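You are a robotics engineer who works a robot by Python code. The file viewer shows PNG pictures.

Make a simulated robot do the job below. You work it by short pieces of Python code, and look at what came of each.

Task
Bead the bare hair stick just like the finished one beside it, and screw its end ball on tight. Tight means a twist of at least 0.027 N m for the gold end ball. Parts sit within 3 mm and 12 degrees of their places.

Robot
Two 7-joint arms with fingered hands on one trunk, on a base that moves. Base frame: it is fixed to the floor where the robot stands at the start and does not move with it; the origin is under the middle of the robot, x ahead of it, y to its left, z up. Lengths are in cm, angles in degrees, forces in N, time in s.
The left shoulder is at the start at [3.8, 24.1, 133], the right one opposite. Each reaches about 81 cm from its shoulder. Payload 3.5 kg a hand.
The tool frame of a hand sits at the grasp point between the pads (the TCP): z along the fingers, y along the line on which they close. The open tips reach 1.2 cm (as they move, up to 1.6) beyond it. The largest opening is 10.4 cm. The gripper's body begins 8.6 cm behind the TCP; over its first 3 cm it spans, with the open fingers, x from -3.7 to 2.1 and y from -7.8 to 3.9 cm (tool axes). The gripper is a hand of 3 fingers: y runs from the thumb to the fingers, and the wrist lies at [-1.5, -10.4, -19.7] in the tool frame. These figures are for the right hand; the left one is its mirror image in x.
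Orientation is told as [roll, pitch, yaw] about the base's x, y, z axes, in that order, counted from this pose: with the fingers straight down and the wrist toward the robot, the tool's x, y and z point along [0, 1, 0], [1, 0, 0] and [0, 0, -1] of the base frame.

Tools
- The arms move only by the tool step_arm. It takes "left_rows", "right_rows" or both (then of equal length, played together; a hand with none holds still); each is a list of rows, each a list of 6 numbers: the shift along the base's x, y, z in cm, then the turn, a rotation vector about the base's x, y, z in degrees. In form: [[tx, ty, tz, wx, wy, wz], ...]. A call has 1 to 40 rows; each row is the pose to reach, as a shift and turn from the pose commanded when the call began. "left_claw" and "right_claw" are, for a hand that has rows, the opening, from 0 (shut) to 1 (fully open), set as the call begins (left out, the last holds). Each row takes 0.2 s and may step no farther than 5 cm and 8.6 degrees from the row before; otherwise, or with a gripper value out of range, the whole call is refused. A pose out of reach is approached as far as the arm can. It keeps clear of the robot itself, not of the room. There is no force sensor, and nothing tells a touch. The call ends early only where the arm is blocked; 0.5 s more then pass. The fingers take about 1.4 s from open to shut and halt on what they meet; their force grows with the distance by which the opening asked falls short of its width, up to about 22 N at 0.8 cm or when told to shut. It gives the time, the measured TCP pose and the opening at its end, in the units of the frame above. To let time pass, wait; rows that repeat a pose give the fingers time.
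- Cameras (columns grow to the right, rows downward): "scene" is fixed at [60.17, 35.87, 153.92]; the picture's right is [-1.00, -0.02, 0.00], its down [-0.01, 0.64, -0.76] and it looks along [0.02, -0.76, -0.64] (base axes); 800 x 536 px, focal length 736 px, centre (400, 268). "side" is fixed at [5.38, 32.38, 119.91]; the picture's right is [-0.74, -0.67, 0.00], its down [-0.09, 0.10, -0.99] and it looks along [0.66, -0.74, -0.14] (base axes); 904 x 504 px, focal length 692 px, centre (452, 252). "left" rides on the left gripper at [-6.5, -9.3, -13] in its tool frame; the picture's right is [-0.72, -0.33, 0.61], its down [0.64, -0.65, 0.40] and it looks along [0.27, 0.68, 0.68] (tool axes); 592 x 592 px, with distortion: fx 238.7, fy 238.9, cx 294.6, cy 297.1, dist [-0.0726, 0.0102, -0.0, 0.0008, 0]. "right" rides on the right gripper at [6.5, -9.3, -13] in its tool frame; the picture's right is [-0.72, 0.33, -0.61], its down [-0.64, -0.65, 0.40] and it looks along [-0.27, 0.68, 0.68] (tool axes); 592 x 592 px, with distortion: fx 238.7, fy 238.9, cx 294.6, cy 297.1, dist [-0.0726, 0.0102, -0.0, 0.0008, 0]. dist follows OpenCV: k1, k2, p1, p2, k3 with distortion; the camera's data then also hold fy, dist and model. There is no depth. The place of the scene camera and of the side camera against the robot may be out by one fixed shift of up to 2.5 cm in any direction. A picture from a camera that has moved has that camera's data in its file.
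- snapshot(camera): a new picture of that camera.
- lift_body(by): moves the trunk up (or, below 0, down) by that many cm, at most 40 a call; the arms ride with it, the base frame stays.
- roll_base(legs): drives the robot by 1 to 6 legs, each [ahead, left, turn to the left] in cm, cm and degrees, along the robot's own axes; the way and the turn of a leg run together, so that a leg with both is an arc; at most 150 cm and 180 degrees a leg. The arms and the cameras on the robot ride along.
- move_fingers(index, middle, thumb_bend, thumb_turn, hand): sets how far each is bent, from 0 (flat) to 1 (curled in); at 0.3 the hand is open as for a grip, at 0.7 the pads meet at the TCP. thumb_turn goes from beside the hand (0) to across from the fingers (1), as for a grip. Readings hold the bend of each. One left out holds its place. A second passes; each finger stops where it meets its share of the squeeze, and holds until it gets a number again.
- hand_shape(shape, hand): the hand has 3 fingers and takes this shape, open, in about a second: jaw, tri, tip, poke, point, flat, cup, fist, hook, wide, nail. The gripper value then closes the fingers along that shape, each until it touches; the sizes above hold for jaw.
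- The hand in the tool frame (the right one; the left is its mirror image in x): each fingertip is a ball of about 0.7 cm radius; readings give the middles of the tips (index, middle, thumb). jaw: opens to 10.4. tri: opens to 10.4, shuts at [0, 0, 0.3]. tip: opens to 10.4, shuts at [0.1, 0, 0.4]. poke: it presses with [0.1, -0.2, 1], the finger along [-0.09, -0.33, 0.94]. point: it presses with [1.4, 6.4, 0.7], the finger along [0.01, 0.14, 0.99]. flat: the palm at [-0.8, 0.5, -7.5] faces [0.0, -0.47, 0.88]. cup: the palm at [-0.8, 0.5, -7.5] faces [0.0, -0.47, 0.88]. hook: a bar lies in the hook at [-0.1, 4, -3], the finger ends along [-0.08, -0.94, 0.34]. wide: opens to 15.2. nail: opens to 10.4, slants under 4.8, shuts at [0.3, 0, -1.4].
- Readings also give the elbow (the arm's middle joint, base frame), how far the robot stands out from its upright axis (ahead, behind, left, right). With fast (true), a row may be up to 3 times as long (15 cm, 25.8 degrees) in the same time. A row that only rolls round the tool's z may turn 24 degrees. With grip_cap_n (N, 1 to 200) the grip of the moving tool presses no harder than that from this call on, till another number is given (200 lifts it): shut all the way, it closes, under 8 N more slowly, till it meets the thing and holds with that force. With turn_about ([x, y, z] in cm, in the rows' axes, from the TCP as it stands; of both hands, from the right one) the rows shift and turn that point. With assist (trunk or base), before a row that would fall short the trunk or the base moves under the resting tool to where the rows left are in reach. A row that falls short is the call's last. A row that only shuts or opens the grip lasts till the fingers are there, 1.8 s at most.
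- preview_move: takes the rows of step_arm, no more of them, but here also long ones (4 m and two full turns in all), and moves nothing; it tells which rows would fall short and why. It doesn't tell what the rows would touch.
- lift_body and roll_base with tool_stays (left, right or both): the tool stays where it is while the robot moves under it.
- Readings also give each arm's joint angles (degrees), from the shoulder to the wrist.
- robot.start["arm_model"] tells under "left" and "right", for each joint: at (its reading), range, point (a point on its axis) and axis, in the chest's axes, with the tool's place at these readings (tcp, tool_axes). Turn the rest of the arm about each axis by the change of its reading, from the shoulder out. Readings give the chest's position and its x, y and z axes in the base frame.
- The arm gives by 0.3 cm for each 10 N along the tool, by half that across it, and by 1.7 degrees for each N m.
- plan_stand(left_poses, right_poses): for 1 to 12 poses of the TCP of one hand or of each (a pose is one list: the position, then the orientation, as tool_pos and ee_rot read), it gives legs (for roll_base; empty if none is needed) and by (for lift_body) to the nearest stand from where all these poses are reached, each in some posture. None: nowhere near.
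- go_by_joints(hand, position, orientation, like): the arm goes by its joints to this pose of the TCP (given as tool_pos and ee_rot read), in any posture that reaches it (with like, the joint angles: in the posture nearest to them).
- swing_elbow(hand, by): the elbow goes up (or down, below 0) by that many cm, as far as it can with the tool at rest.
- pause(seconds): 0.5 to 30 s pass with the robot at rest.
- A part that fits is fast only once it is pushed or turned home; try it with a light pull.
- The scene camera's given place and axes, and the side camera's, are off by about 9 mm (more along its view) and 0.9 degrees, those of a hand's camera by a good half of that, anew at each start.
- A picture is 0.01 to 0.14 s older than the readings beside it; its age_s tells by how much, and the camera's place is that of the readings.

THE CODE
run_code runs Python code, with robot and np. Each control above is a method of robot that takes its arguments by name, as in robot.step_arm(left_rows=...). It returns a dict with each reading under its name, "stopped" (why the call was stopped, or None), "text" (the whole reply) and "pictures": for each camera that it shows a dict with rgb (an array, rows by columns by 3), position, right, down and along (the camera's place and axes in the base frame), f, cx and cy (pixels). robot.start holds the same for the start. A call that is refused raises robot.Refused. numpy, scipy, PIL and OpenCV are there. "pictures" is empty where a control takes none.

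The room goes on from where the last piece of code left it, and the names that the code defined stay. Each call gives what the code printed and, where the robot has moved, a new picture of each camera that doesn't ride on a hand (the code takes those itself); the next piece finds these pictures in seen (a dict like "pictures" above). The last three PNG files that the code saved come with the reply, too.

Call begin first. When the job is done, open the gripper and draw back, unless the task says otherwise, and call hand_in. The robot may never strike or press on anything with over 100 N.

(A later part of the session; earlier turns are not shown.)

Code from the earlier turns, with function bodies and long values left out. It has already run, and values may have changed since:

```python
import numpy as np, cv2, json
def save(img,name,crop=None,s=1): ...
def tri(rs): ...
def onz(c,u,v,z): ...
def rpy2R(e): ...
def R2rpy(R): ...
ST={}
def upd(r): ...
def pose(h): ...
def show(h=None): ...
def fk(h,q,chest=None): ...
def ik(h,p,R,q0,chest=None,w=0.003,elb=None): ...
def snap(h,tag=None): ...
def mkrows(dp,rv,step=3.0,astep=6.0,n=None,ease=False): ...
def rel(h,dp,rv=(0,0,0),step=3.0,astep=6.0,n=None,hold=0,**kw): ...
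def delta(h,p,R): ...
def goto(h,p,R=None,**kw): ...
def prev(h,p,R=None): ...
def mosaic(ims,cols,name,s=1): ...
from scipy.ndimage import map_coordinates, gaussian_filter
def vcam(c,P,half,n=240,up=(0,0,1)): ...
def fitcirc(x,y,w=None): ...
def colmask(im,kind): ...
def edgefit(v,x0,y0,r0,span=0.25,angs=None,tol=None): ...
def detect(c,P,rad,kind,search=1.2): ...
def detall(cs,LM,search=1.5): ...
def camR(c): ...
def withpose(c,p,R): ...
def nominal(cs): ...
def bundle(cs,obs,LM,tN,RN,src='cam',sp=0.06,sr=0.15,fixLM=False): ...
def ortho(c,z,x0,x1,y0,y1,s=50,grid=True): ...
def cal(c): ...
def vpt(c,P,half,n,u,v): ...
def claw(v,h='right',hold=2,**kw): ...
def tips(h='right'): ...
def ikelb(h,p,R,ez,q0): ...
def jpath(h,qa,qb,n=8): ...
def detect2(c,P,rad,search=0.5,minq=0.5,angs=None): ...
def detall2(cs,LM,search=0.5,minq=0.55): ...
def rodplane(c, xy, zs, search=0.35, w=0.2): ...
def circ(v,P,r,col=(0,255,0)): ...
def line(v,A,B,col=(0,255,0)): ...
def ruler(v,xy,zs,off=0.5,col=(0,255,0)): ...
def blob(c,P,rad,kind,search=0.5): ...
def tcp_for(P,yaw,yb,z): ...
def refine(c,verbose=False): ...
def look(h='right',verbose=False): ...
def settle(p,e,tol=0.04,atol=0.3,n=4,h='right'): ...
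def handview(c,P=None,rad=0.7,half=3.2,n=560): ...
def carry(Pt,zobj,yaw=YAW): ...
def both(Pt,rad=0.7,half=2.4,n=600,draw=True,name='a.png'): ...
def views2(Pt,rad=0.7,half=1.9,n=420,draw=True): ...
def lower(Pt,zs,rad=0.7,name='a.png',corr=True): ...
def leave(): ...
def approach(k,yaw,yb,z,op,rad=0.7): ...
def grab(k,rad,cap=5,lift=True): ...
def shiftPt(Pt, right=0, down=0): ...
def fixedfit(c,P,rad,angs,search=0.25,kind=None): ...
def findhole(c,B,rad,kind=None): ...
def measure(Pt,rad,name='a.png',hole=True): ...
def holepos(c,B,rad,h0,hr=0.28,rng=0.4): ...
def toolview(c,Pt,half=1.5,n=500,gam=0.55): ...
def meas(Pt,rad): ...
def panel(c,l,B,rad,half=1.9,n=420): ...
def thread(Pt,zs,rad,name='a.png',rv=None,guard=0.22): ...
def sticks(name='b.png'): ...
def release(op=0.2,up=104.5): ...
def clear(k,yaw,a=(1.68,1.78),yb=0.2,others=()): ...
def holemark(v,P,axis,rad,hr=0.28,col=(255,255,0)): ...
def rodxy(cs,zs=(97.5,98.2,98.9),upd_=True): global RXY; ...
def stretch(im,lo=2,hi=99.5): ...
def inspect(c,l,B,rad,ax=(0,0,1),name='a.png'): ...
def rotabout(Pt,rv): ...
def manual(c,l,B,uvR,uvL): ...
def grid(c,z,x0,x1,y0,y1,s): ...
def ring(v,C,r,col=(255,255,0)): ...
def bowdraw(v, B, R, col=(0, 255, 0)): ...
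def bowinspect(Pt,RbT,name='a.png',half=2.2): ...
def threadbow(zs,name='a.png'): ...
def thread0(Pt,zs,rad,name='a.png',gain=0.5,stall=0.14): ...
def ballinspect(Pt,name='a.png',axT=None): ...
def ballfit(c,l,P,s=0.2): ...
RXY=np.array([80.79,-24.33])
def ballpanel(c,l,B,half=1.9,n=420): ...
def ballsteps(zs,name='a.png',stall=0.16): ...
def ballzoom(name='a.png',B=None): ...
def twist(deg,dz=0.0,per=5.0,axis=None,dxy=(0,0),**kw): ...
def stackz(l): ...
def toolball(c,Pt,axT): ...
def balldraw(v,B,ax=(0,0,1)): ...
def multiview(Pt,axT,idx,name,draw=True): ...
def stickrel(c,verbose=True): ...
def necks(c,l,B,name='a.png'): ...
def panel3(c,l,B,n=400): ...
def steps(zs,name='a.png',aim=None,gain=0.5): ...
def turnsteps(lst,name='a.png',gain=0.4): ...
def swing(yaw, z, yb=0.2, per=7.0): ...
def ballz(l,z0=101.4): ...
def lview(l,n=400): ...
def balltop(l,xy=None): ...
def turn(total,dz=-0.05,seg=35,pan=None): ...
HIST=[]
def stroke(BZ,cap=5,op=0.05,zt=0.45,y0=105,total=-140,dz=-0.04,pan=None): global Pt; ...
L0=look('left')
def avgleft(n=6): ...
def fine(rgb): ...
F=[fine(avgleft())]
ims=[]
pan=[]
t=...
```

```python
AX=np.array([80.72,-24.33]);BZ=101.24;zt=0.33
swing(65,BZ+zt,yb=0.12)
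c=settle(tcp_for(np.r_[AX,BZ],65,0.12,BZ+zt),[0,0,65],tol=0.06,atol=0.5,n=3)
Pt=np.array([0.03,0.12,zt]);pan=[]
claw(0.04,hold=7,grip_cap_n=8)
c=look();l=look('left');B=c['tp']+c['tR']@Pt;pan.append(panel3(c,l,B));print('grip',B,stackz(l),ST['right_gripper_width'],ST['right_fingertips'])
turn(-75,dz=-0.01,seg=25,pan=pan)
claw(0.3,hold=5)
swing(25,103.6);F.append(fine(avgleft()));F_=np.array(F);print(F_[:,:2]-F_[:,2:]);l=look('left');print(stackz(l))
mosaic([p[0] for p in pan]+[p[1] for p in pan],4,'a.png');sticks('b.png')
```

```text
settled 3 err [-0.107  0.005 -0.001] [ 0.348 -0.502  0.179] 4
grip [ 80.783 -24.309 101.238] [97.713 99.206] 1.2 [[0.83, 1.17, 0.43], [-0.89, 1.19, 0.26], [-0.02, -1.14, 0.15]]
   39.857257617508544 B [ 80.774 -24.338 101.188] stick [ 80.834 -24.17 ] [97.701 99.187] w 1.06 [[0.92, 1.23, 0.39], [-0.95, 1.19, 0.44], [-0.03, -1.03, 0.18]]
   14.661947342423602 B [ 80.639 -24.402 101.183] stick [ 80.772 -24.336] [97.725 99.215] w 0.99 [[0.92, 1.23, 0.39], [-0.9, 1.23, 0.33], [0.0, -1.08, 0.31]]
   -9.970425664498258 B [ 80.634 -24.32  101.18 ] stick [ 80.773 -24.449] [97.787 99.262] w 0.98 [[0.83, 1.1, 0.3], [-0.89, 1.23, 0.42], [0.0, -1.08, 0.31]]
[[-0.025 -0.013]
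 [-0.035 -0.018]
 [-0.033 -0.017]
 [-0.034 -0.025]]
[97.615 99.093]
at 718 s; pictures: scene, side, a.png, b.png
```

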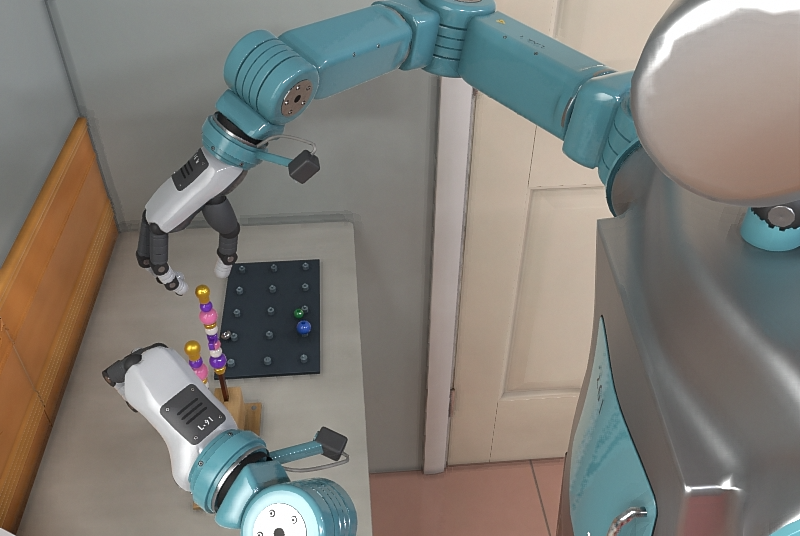

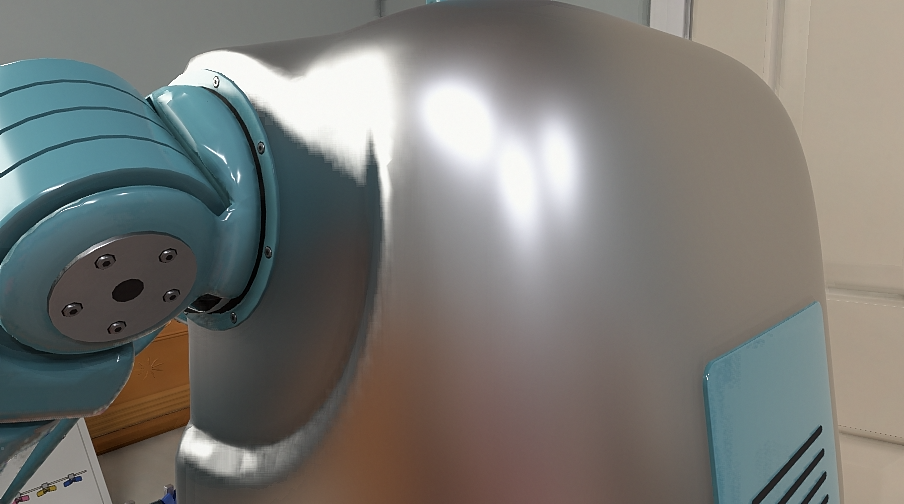

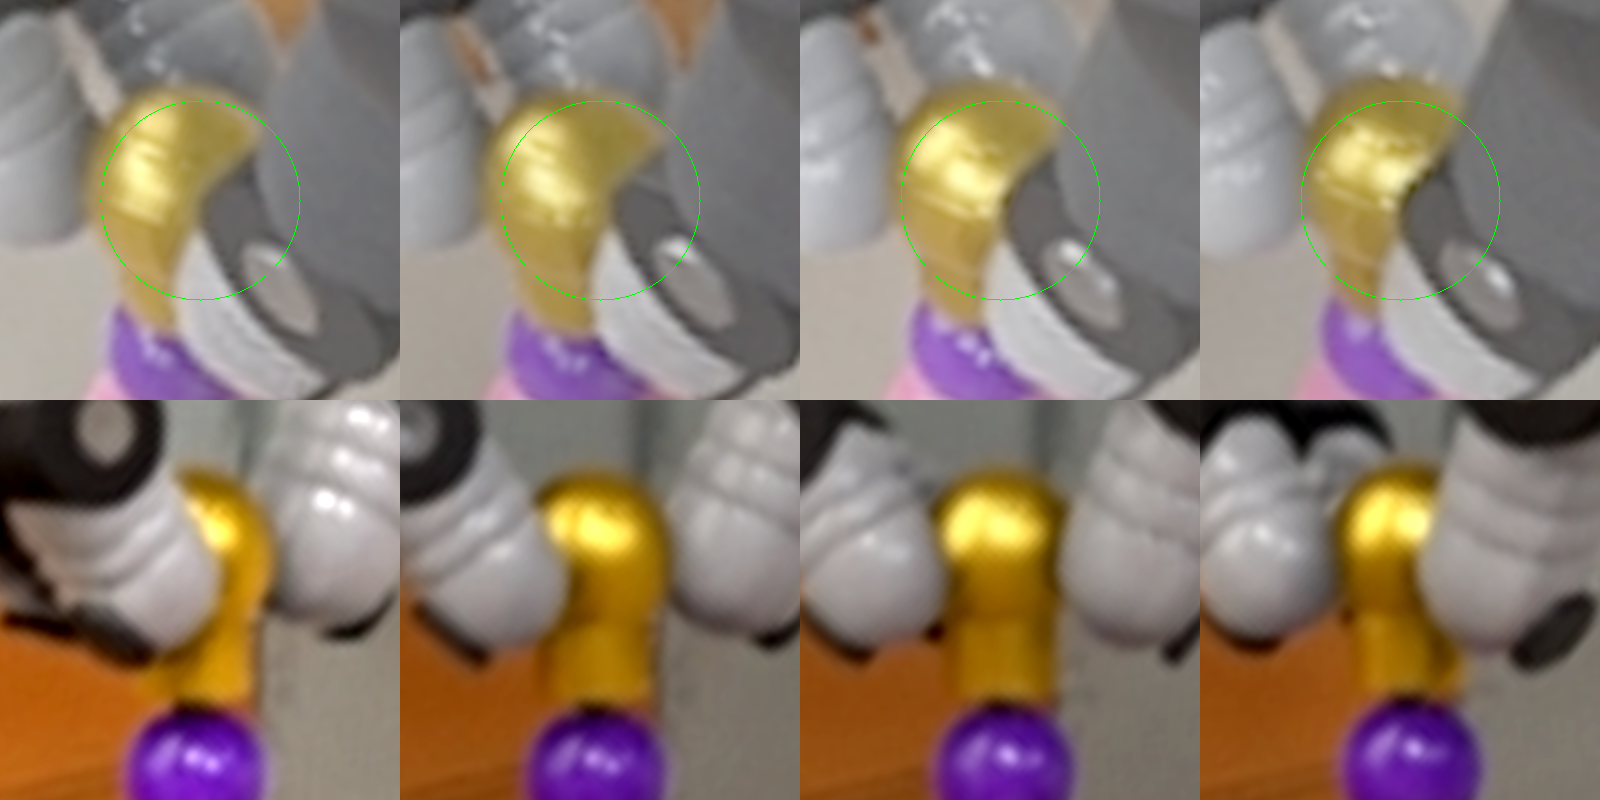

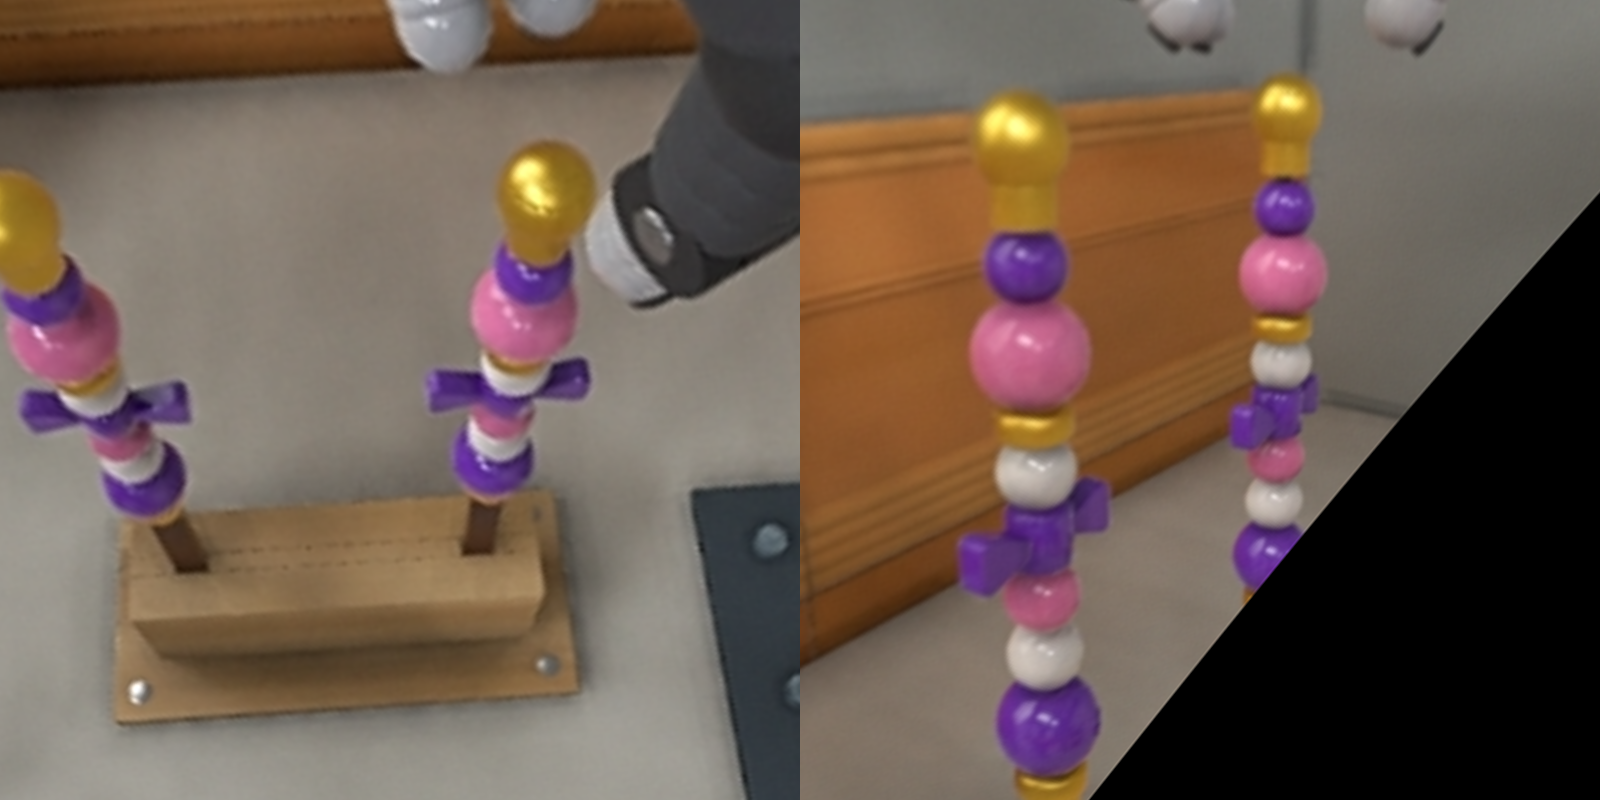

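```python
rel('right',[0,0,4],step=1.5)
goto('right',[76,-31,108],[0,0,25],step=2.5)
goto('right',[75,-33,99],[0,0,25],step=2.5,hold=1)
c=look();l=look('left')
v=vcam(c,[80.3,-20.3,92.5],11,850);w=vcam(l,[80.4,-21,95.5],8.5,850);mosaic([v['rgb'],w['rgb']],2,'a.png')
goto('right',[68,-36,110],[0,0,20],step=2.5)
rel('left',[0,0,10],step=2.0);rel('left',[-16,8,2],step=2.5,hold=1)
claw(1.0,hold=6,grip_cap_n=200)
upd(robot.hand_shape(shape='jaw',hand='left'))
upd(robot.pause(seconds=2))
show('right');show('left')
c=look();save(c['rgb'],'b.png',s=1.5)
sc=robot.snapshot(camera='scene')['pictures']['scene']['rgb'];save(cv2.resize(sc[245:440,150:345],(975,975),interpolation=cv2.INTER_CUBIC),'c.png')
```

```text
right [68.11, -36.07, 110.1] [-0.2, 0.0, 20.3] w 9.7 elb [38.93, -57.82, 119.05] q [111.8, 86.2, -75.5, 129.2, 92.8, -76.9, 25.2]
left [73.5, -3.27, 115.8] [0.7, -59.9, -35.5] w 9.83 elb [54.73, 31.98, 98.61] q [52.2, 27.3, -45.5, 143.8, 1.8, -62.9, 46.0]
at 739 s; pictures: scene, side, a.png, b.png, c.png
```

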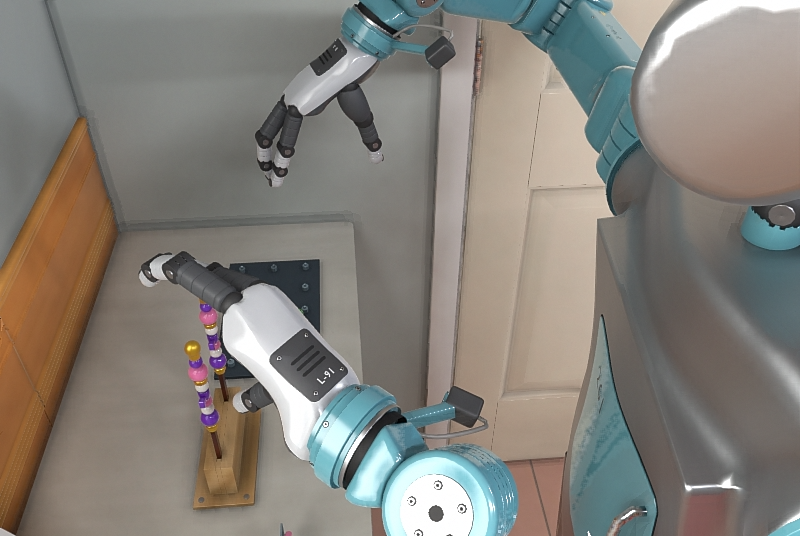

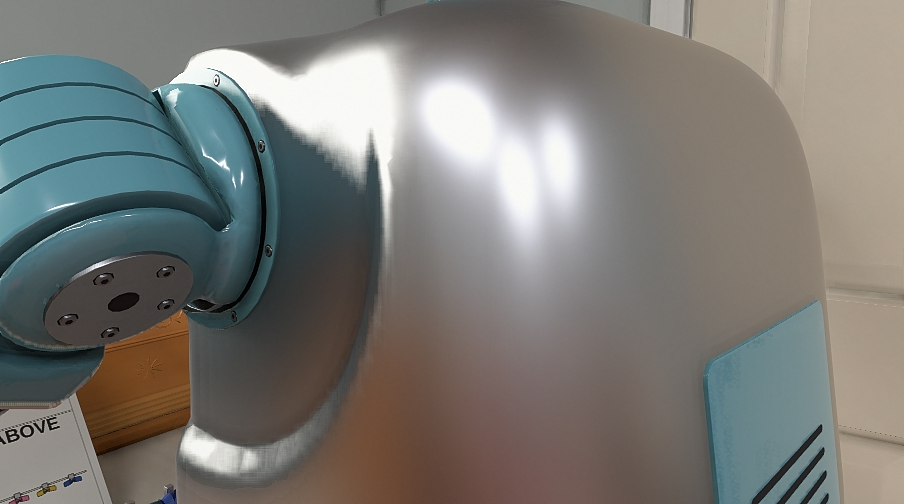

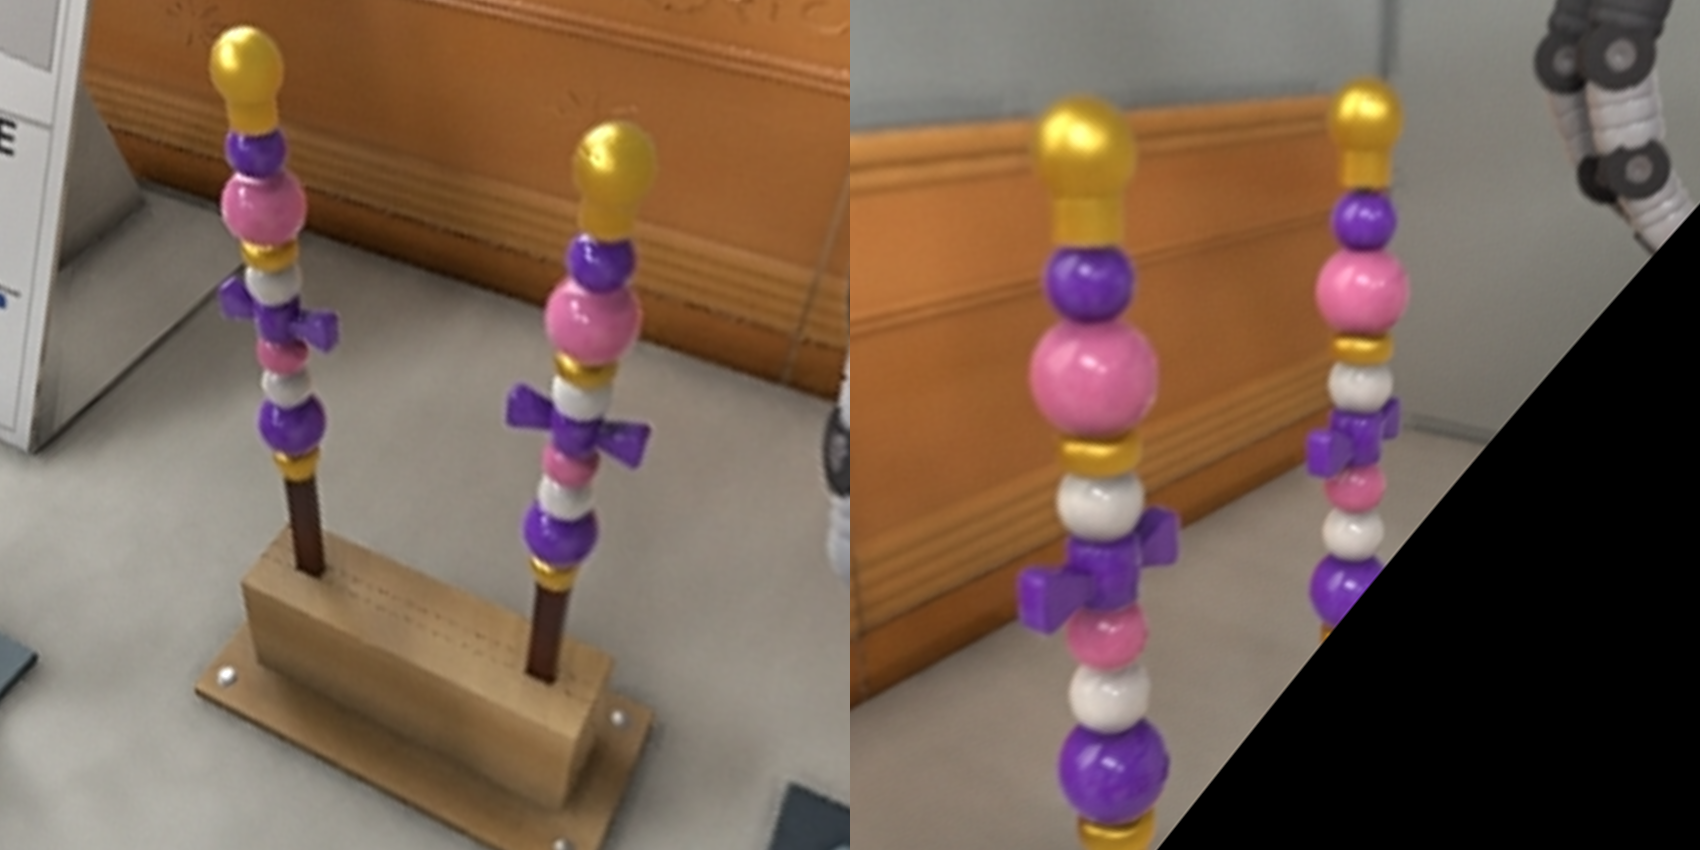

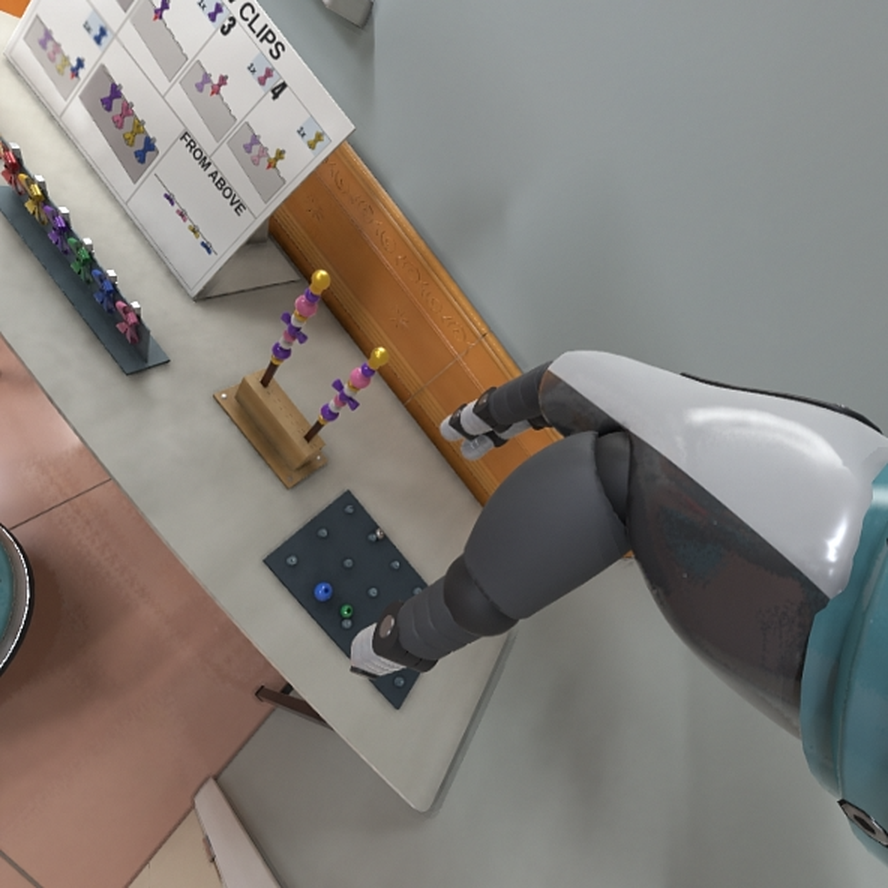

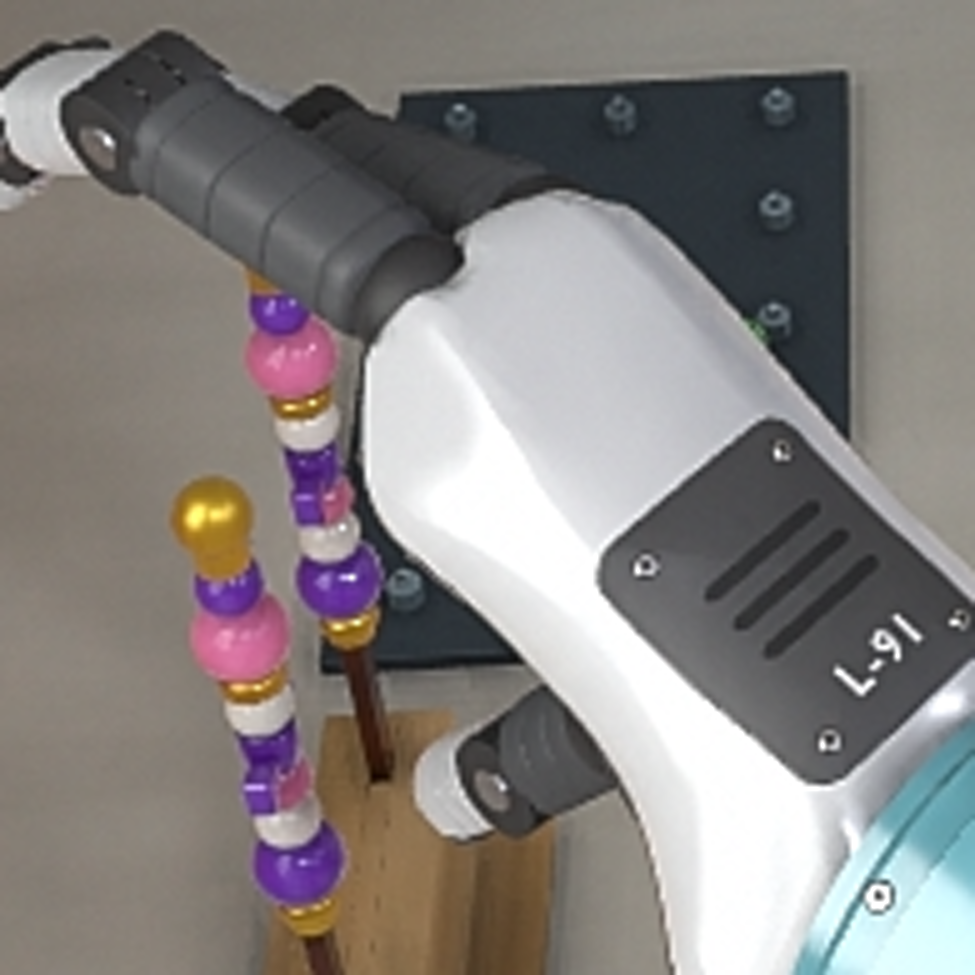

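```python
r=upd(robot.roll_base(legs=[[-15,0,0]]));print(r['stopped']);upd(robot.pause(seconds=2));show('right');show('left')
sc=robot.snapshot(camera='scene')['pictures']['scene']['rgb'];save(cv2.resize(sc[250:520,130:340],(840,1080),interpolation=cv2.INTER_CUBIC),'c.png')
```

```text
None
right [53.23, -36.11, 110.12] [-0.2, 0.0, 20.3] w 9.7 elb [24.0, -58.08, 119.1] q [111.8, 86.2, -75.5, 129.2, 92.8, -76.9, 25.2]
left [58.66, -3.34, 115.72] [0.7, -59.9, -35.5] w 9.83 elb [40.14, 32.04, 98.77] q [52.2, 27.3, -45.5, 143.8, 1.8, -62.8, 46.0]
at 746 s; pictures: scene, side, c.png
```

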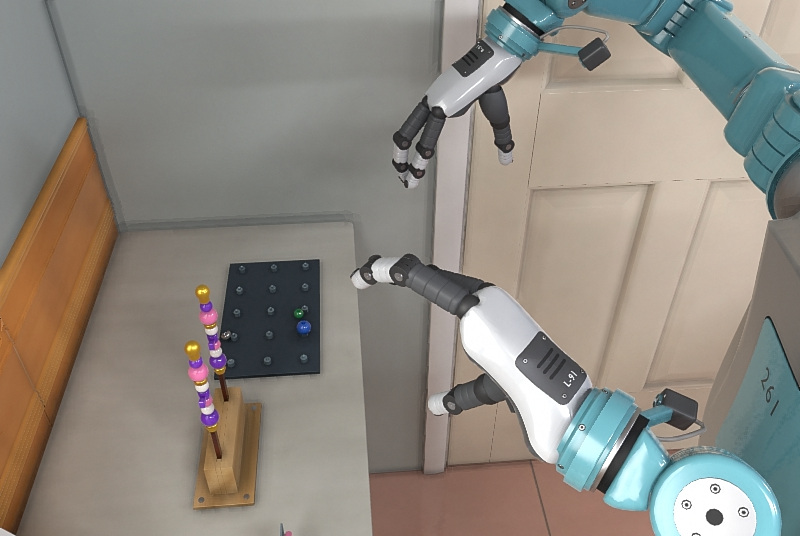

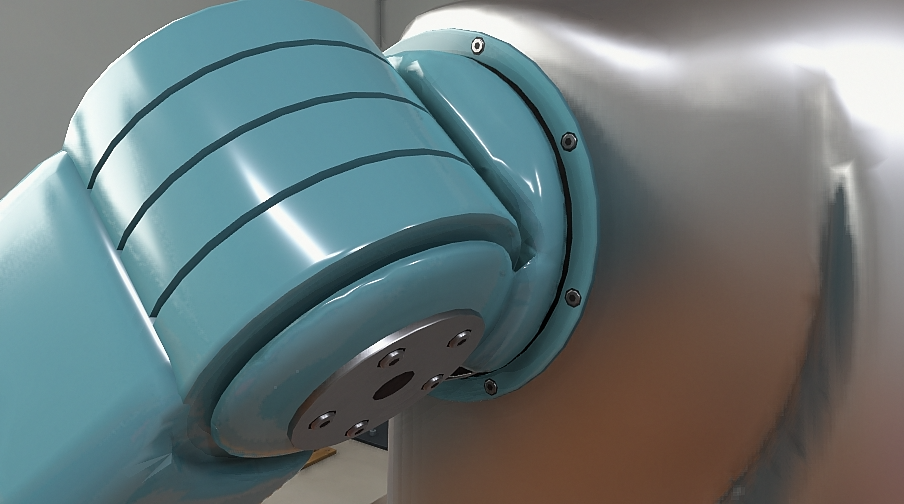

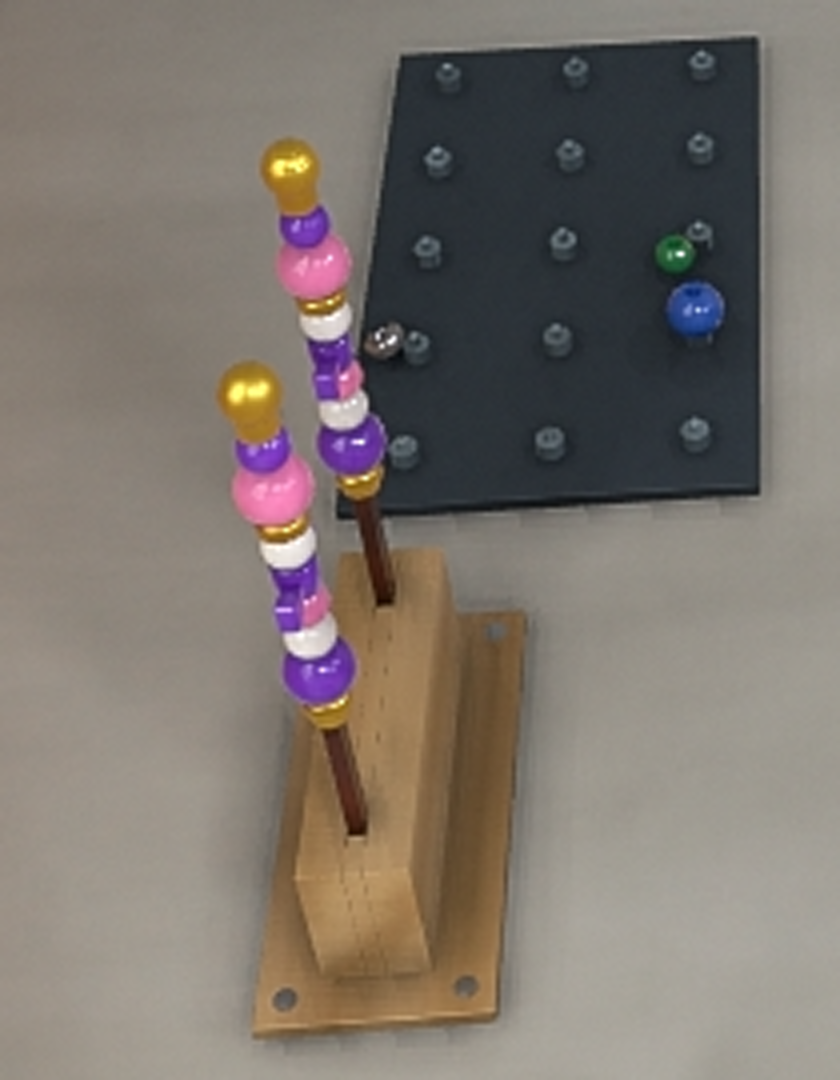

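Request:
hand_in()

```text
Handed in.
```

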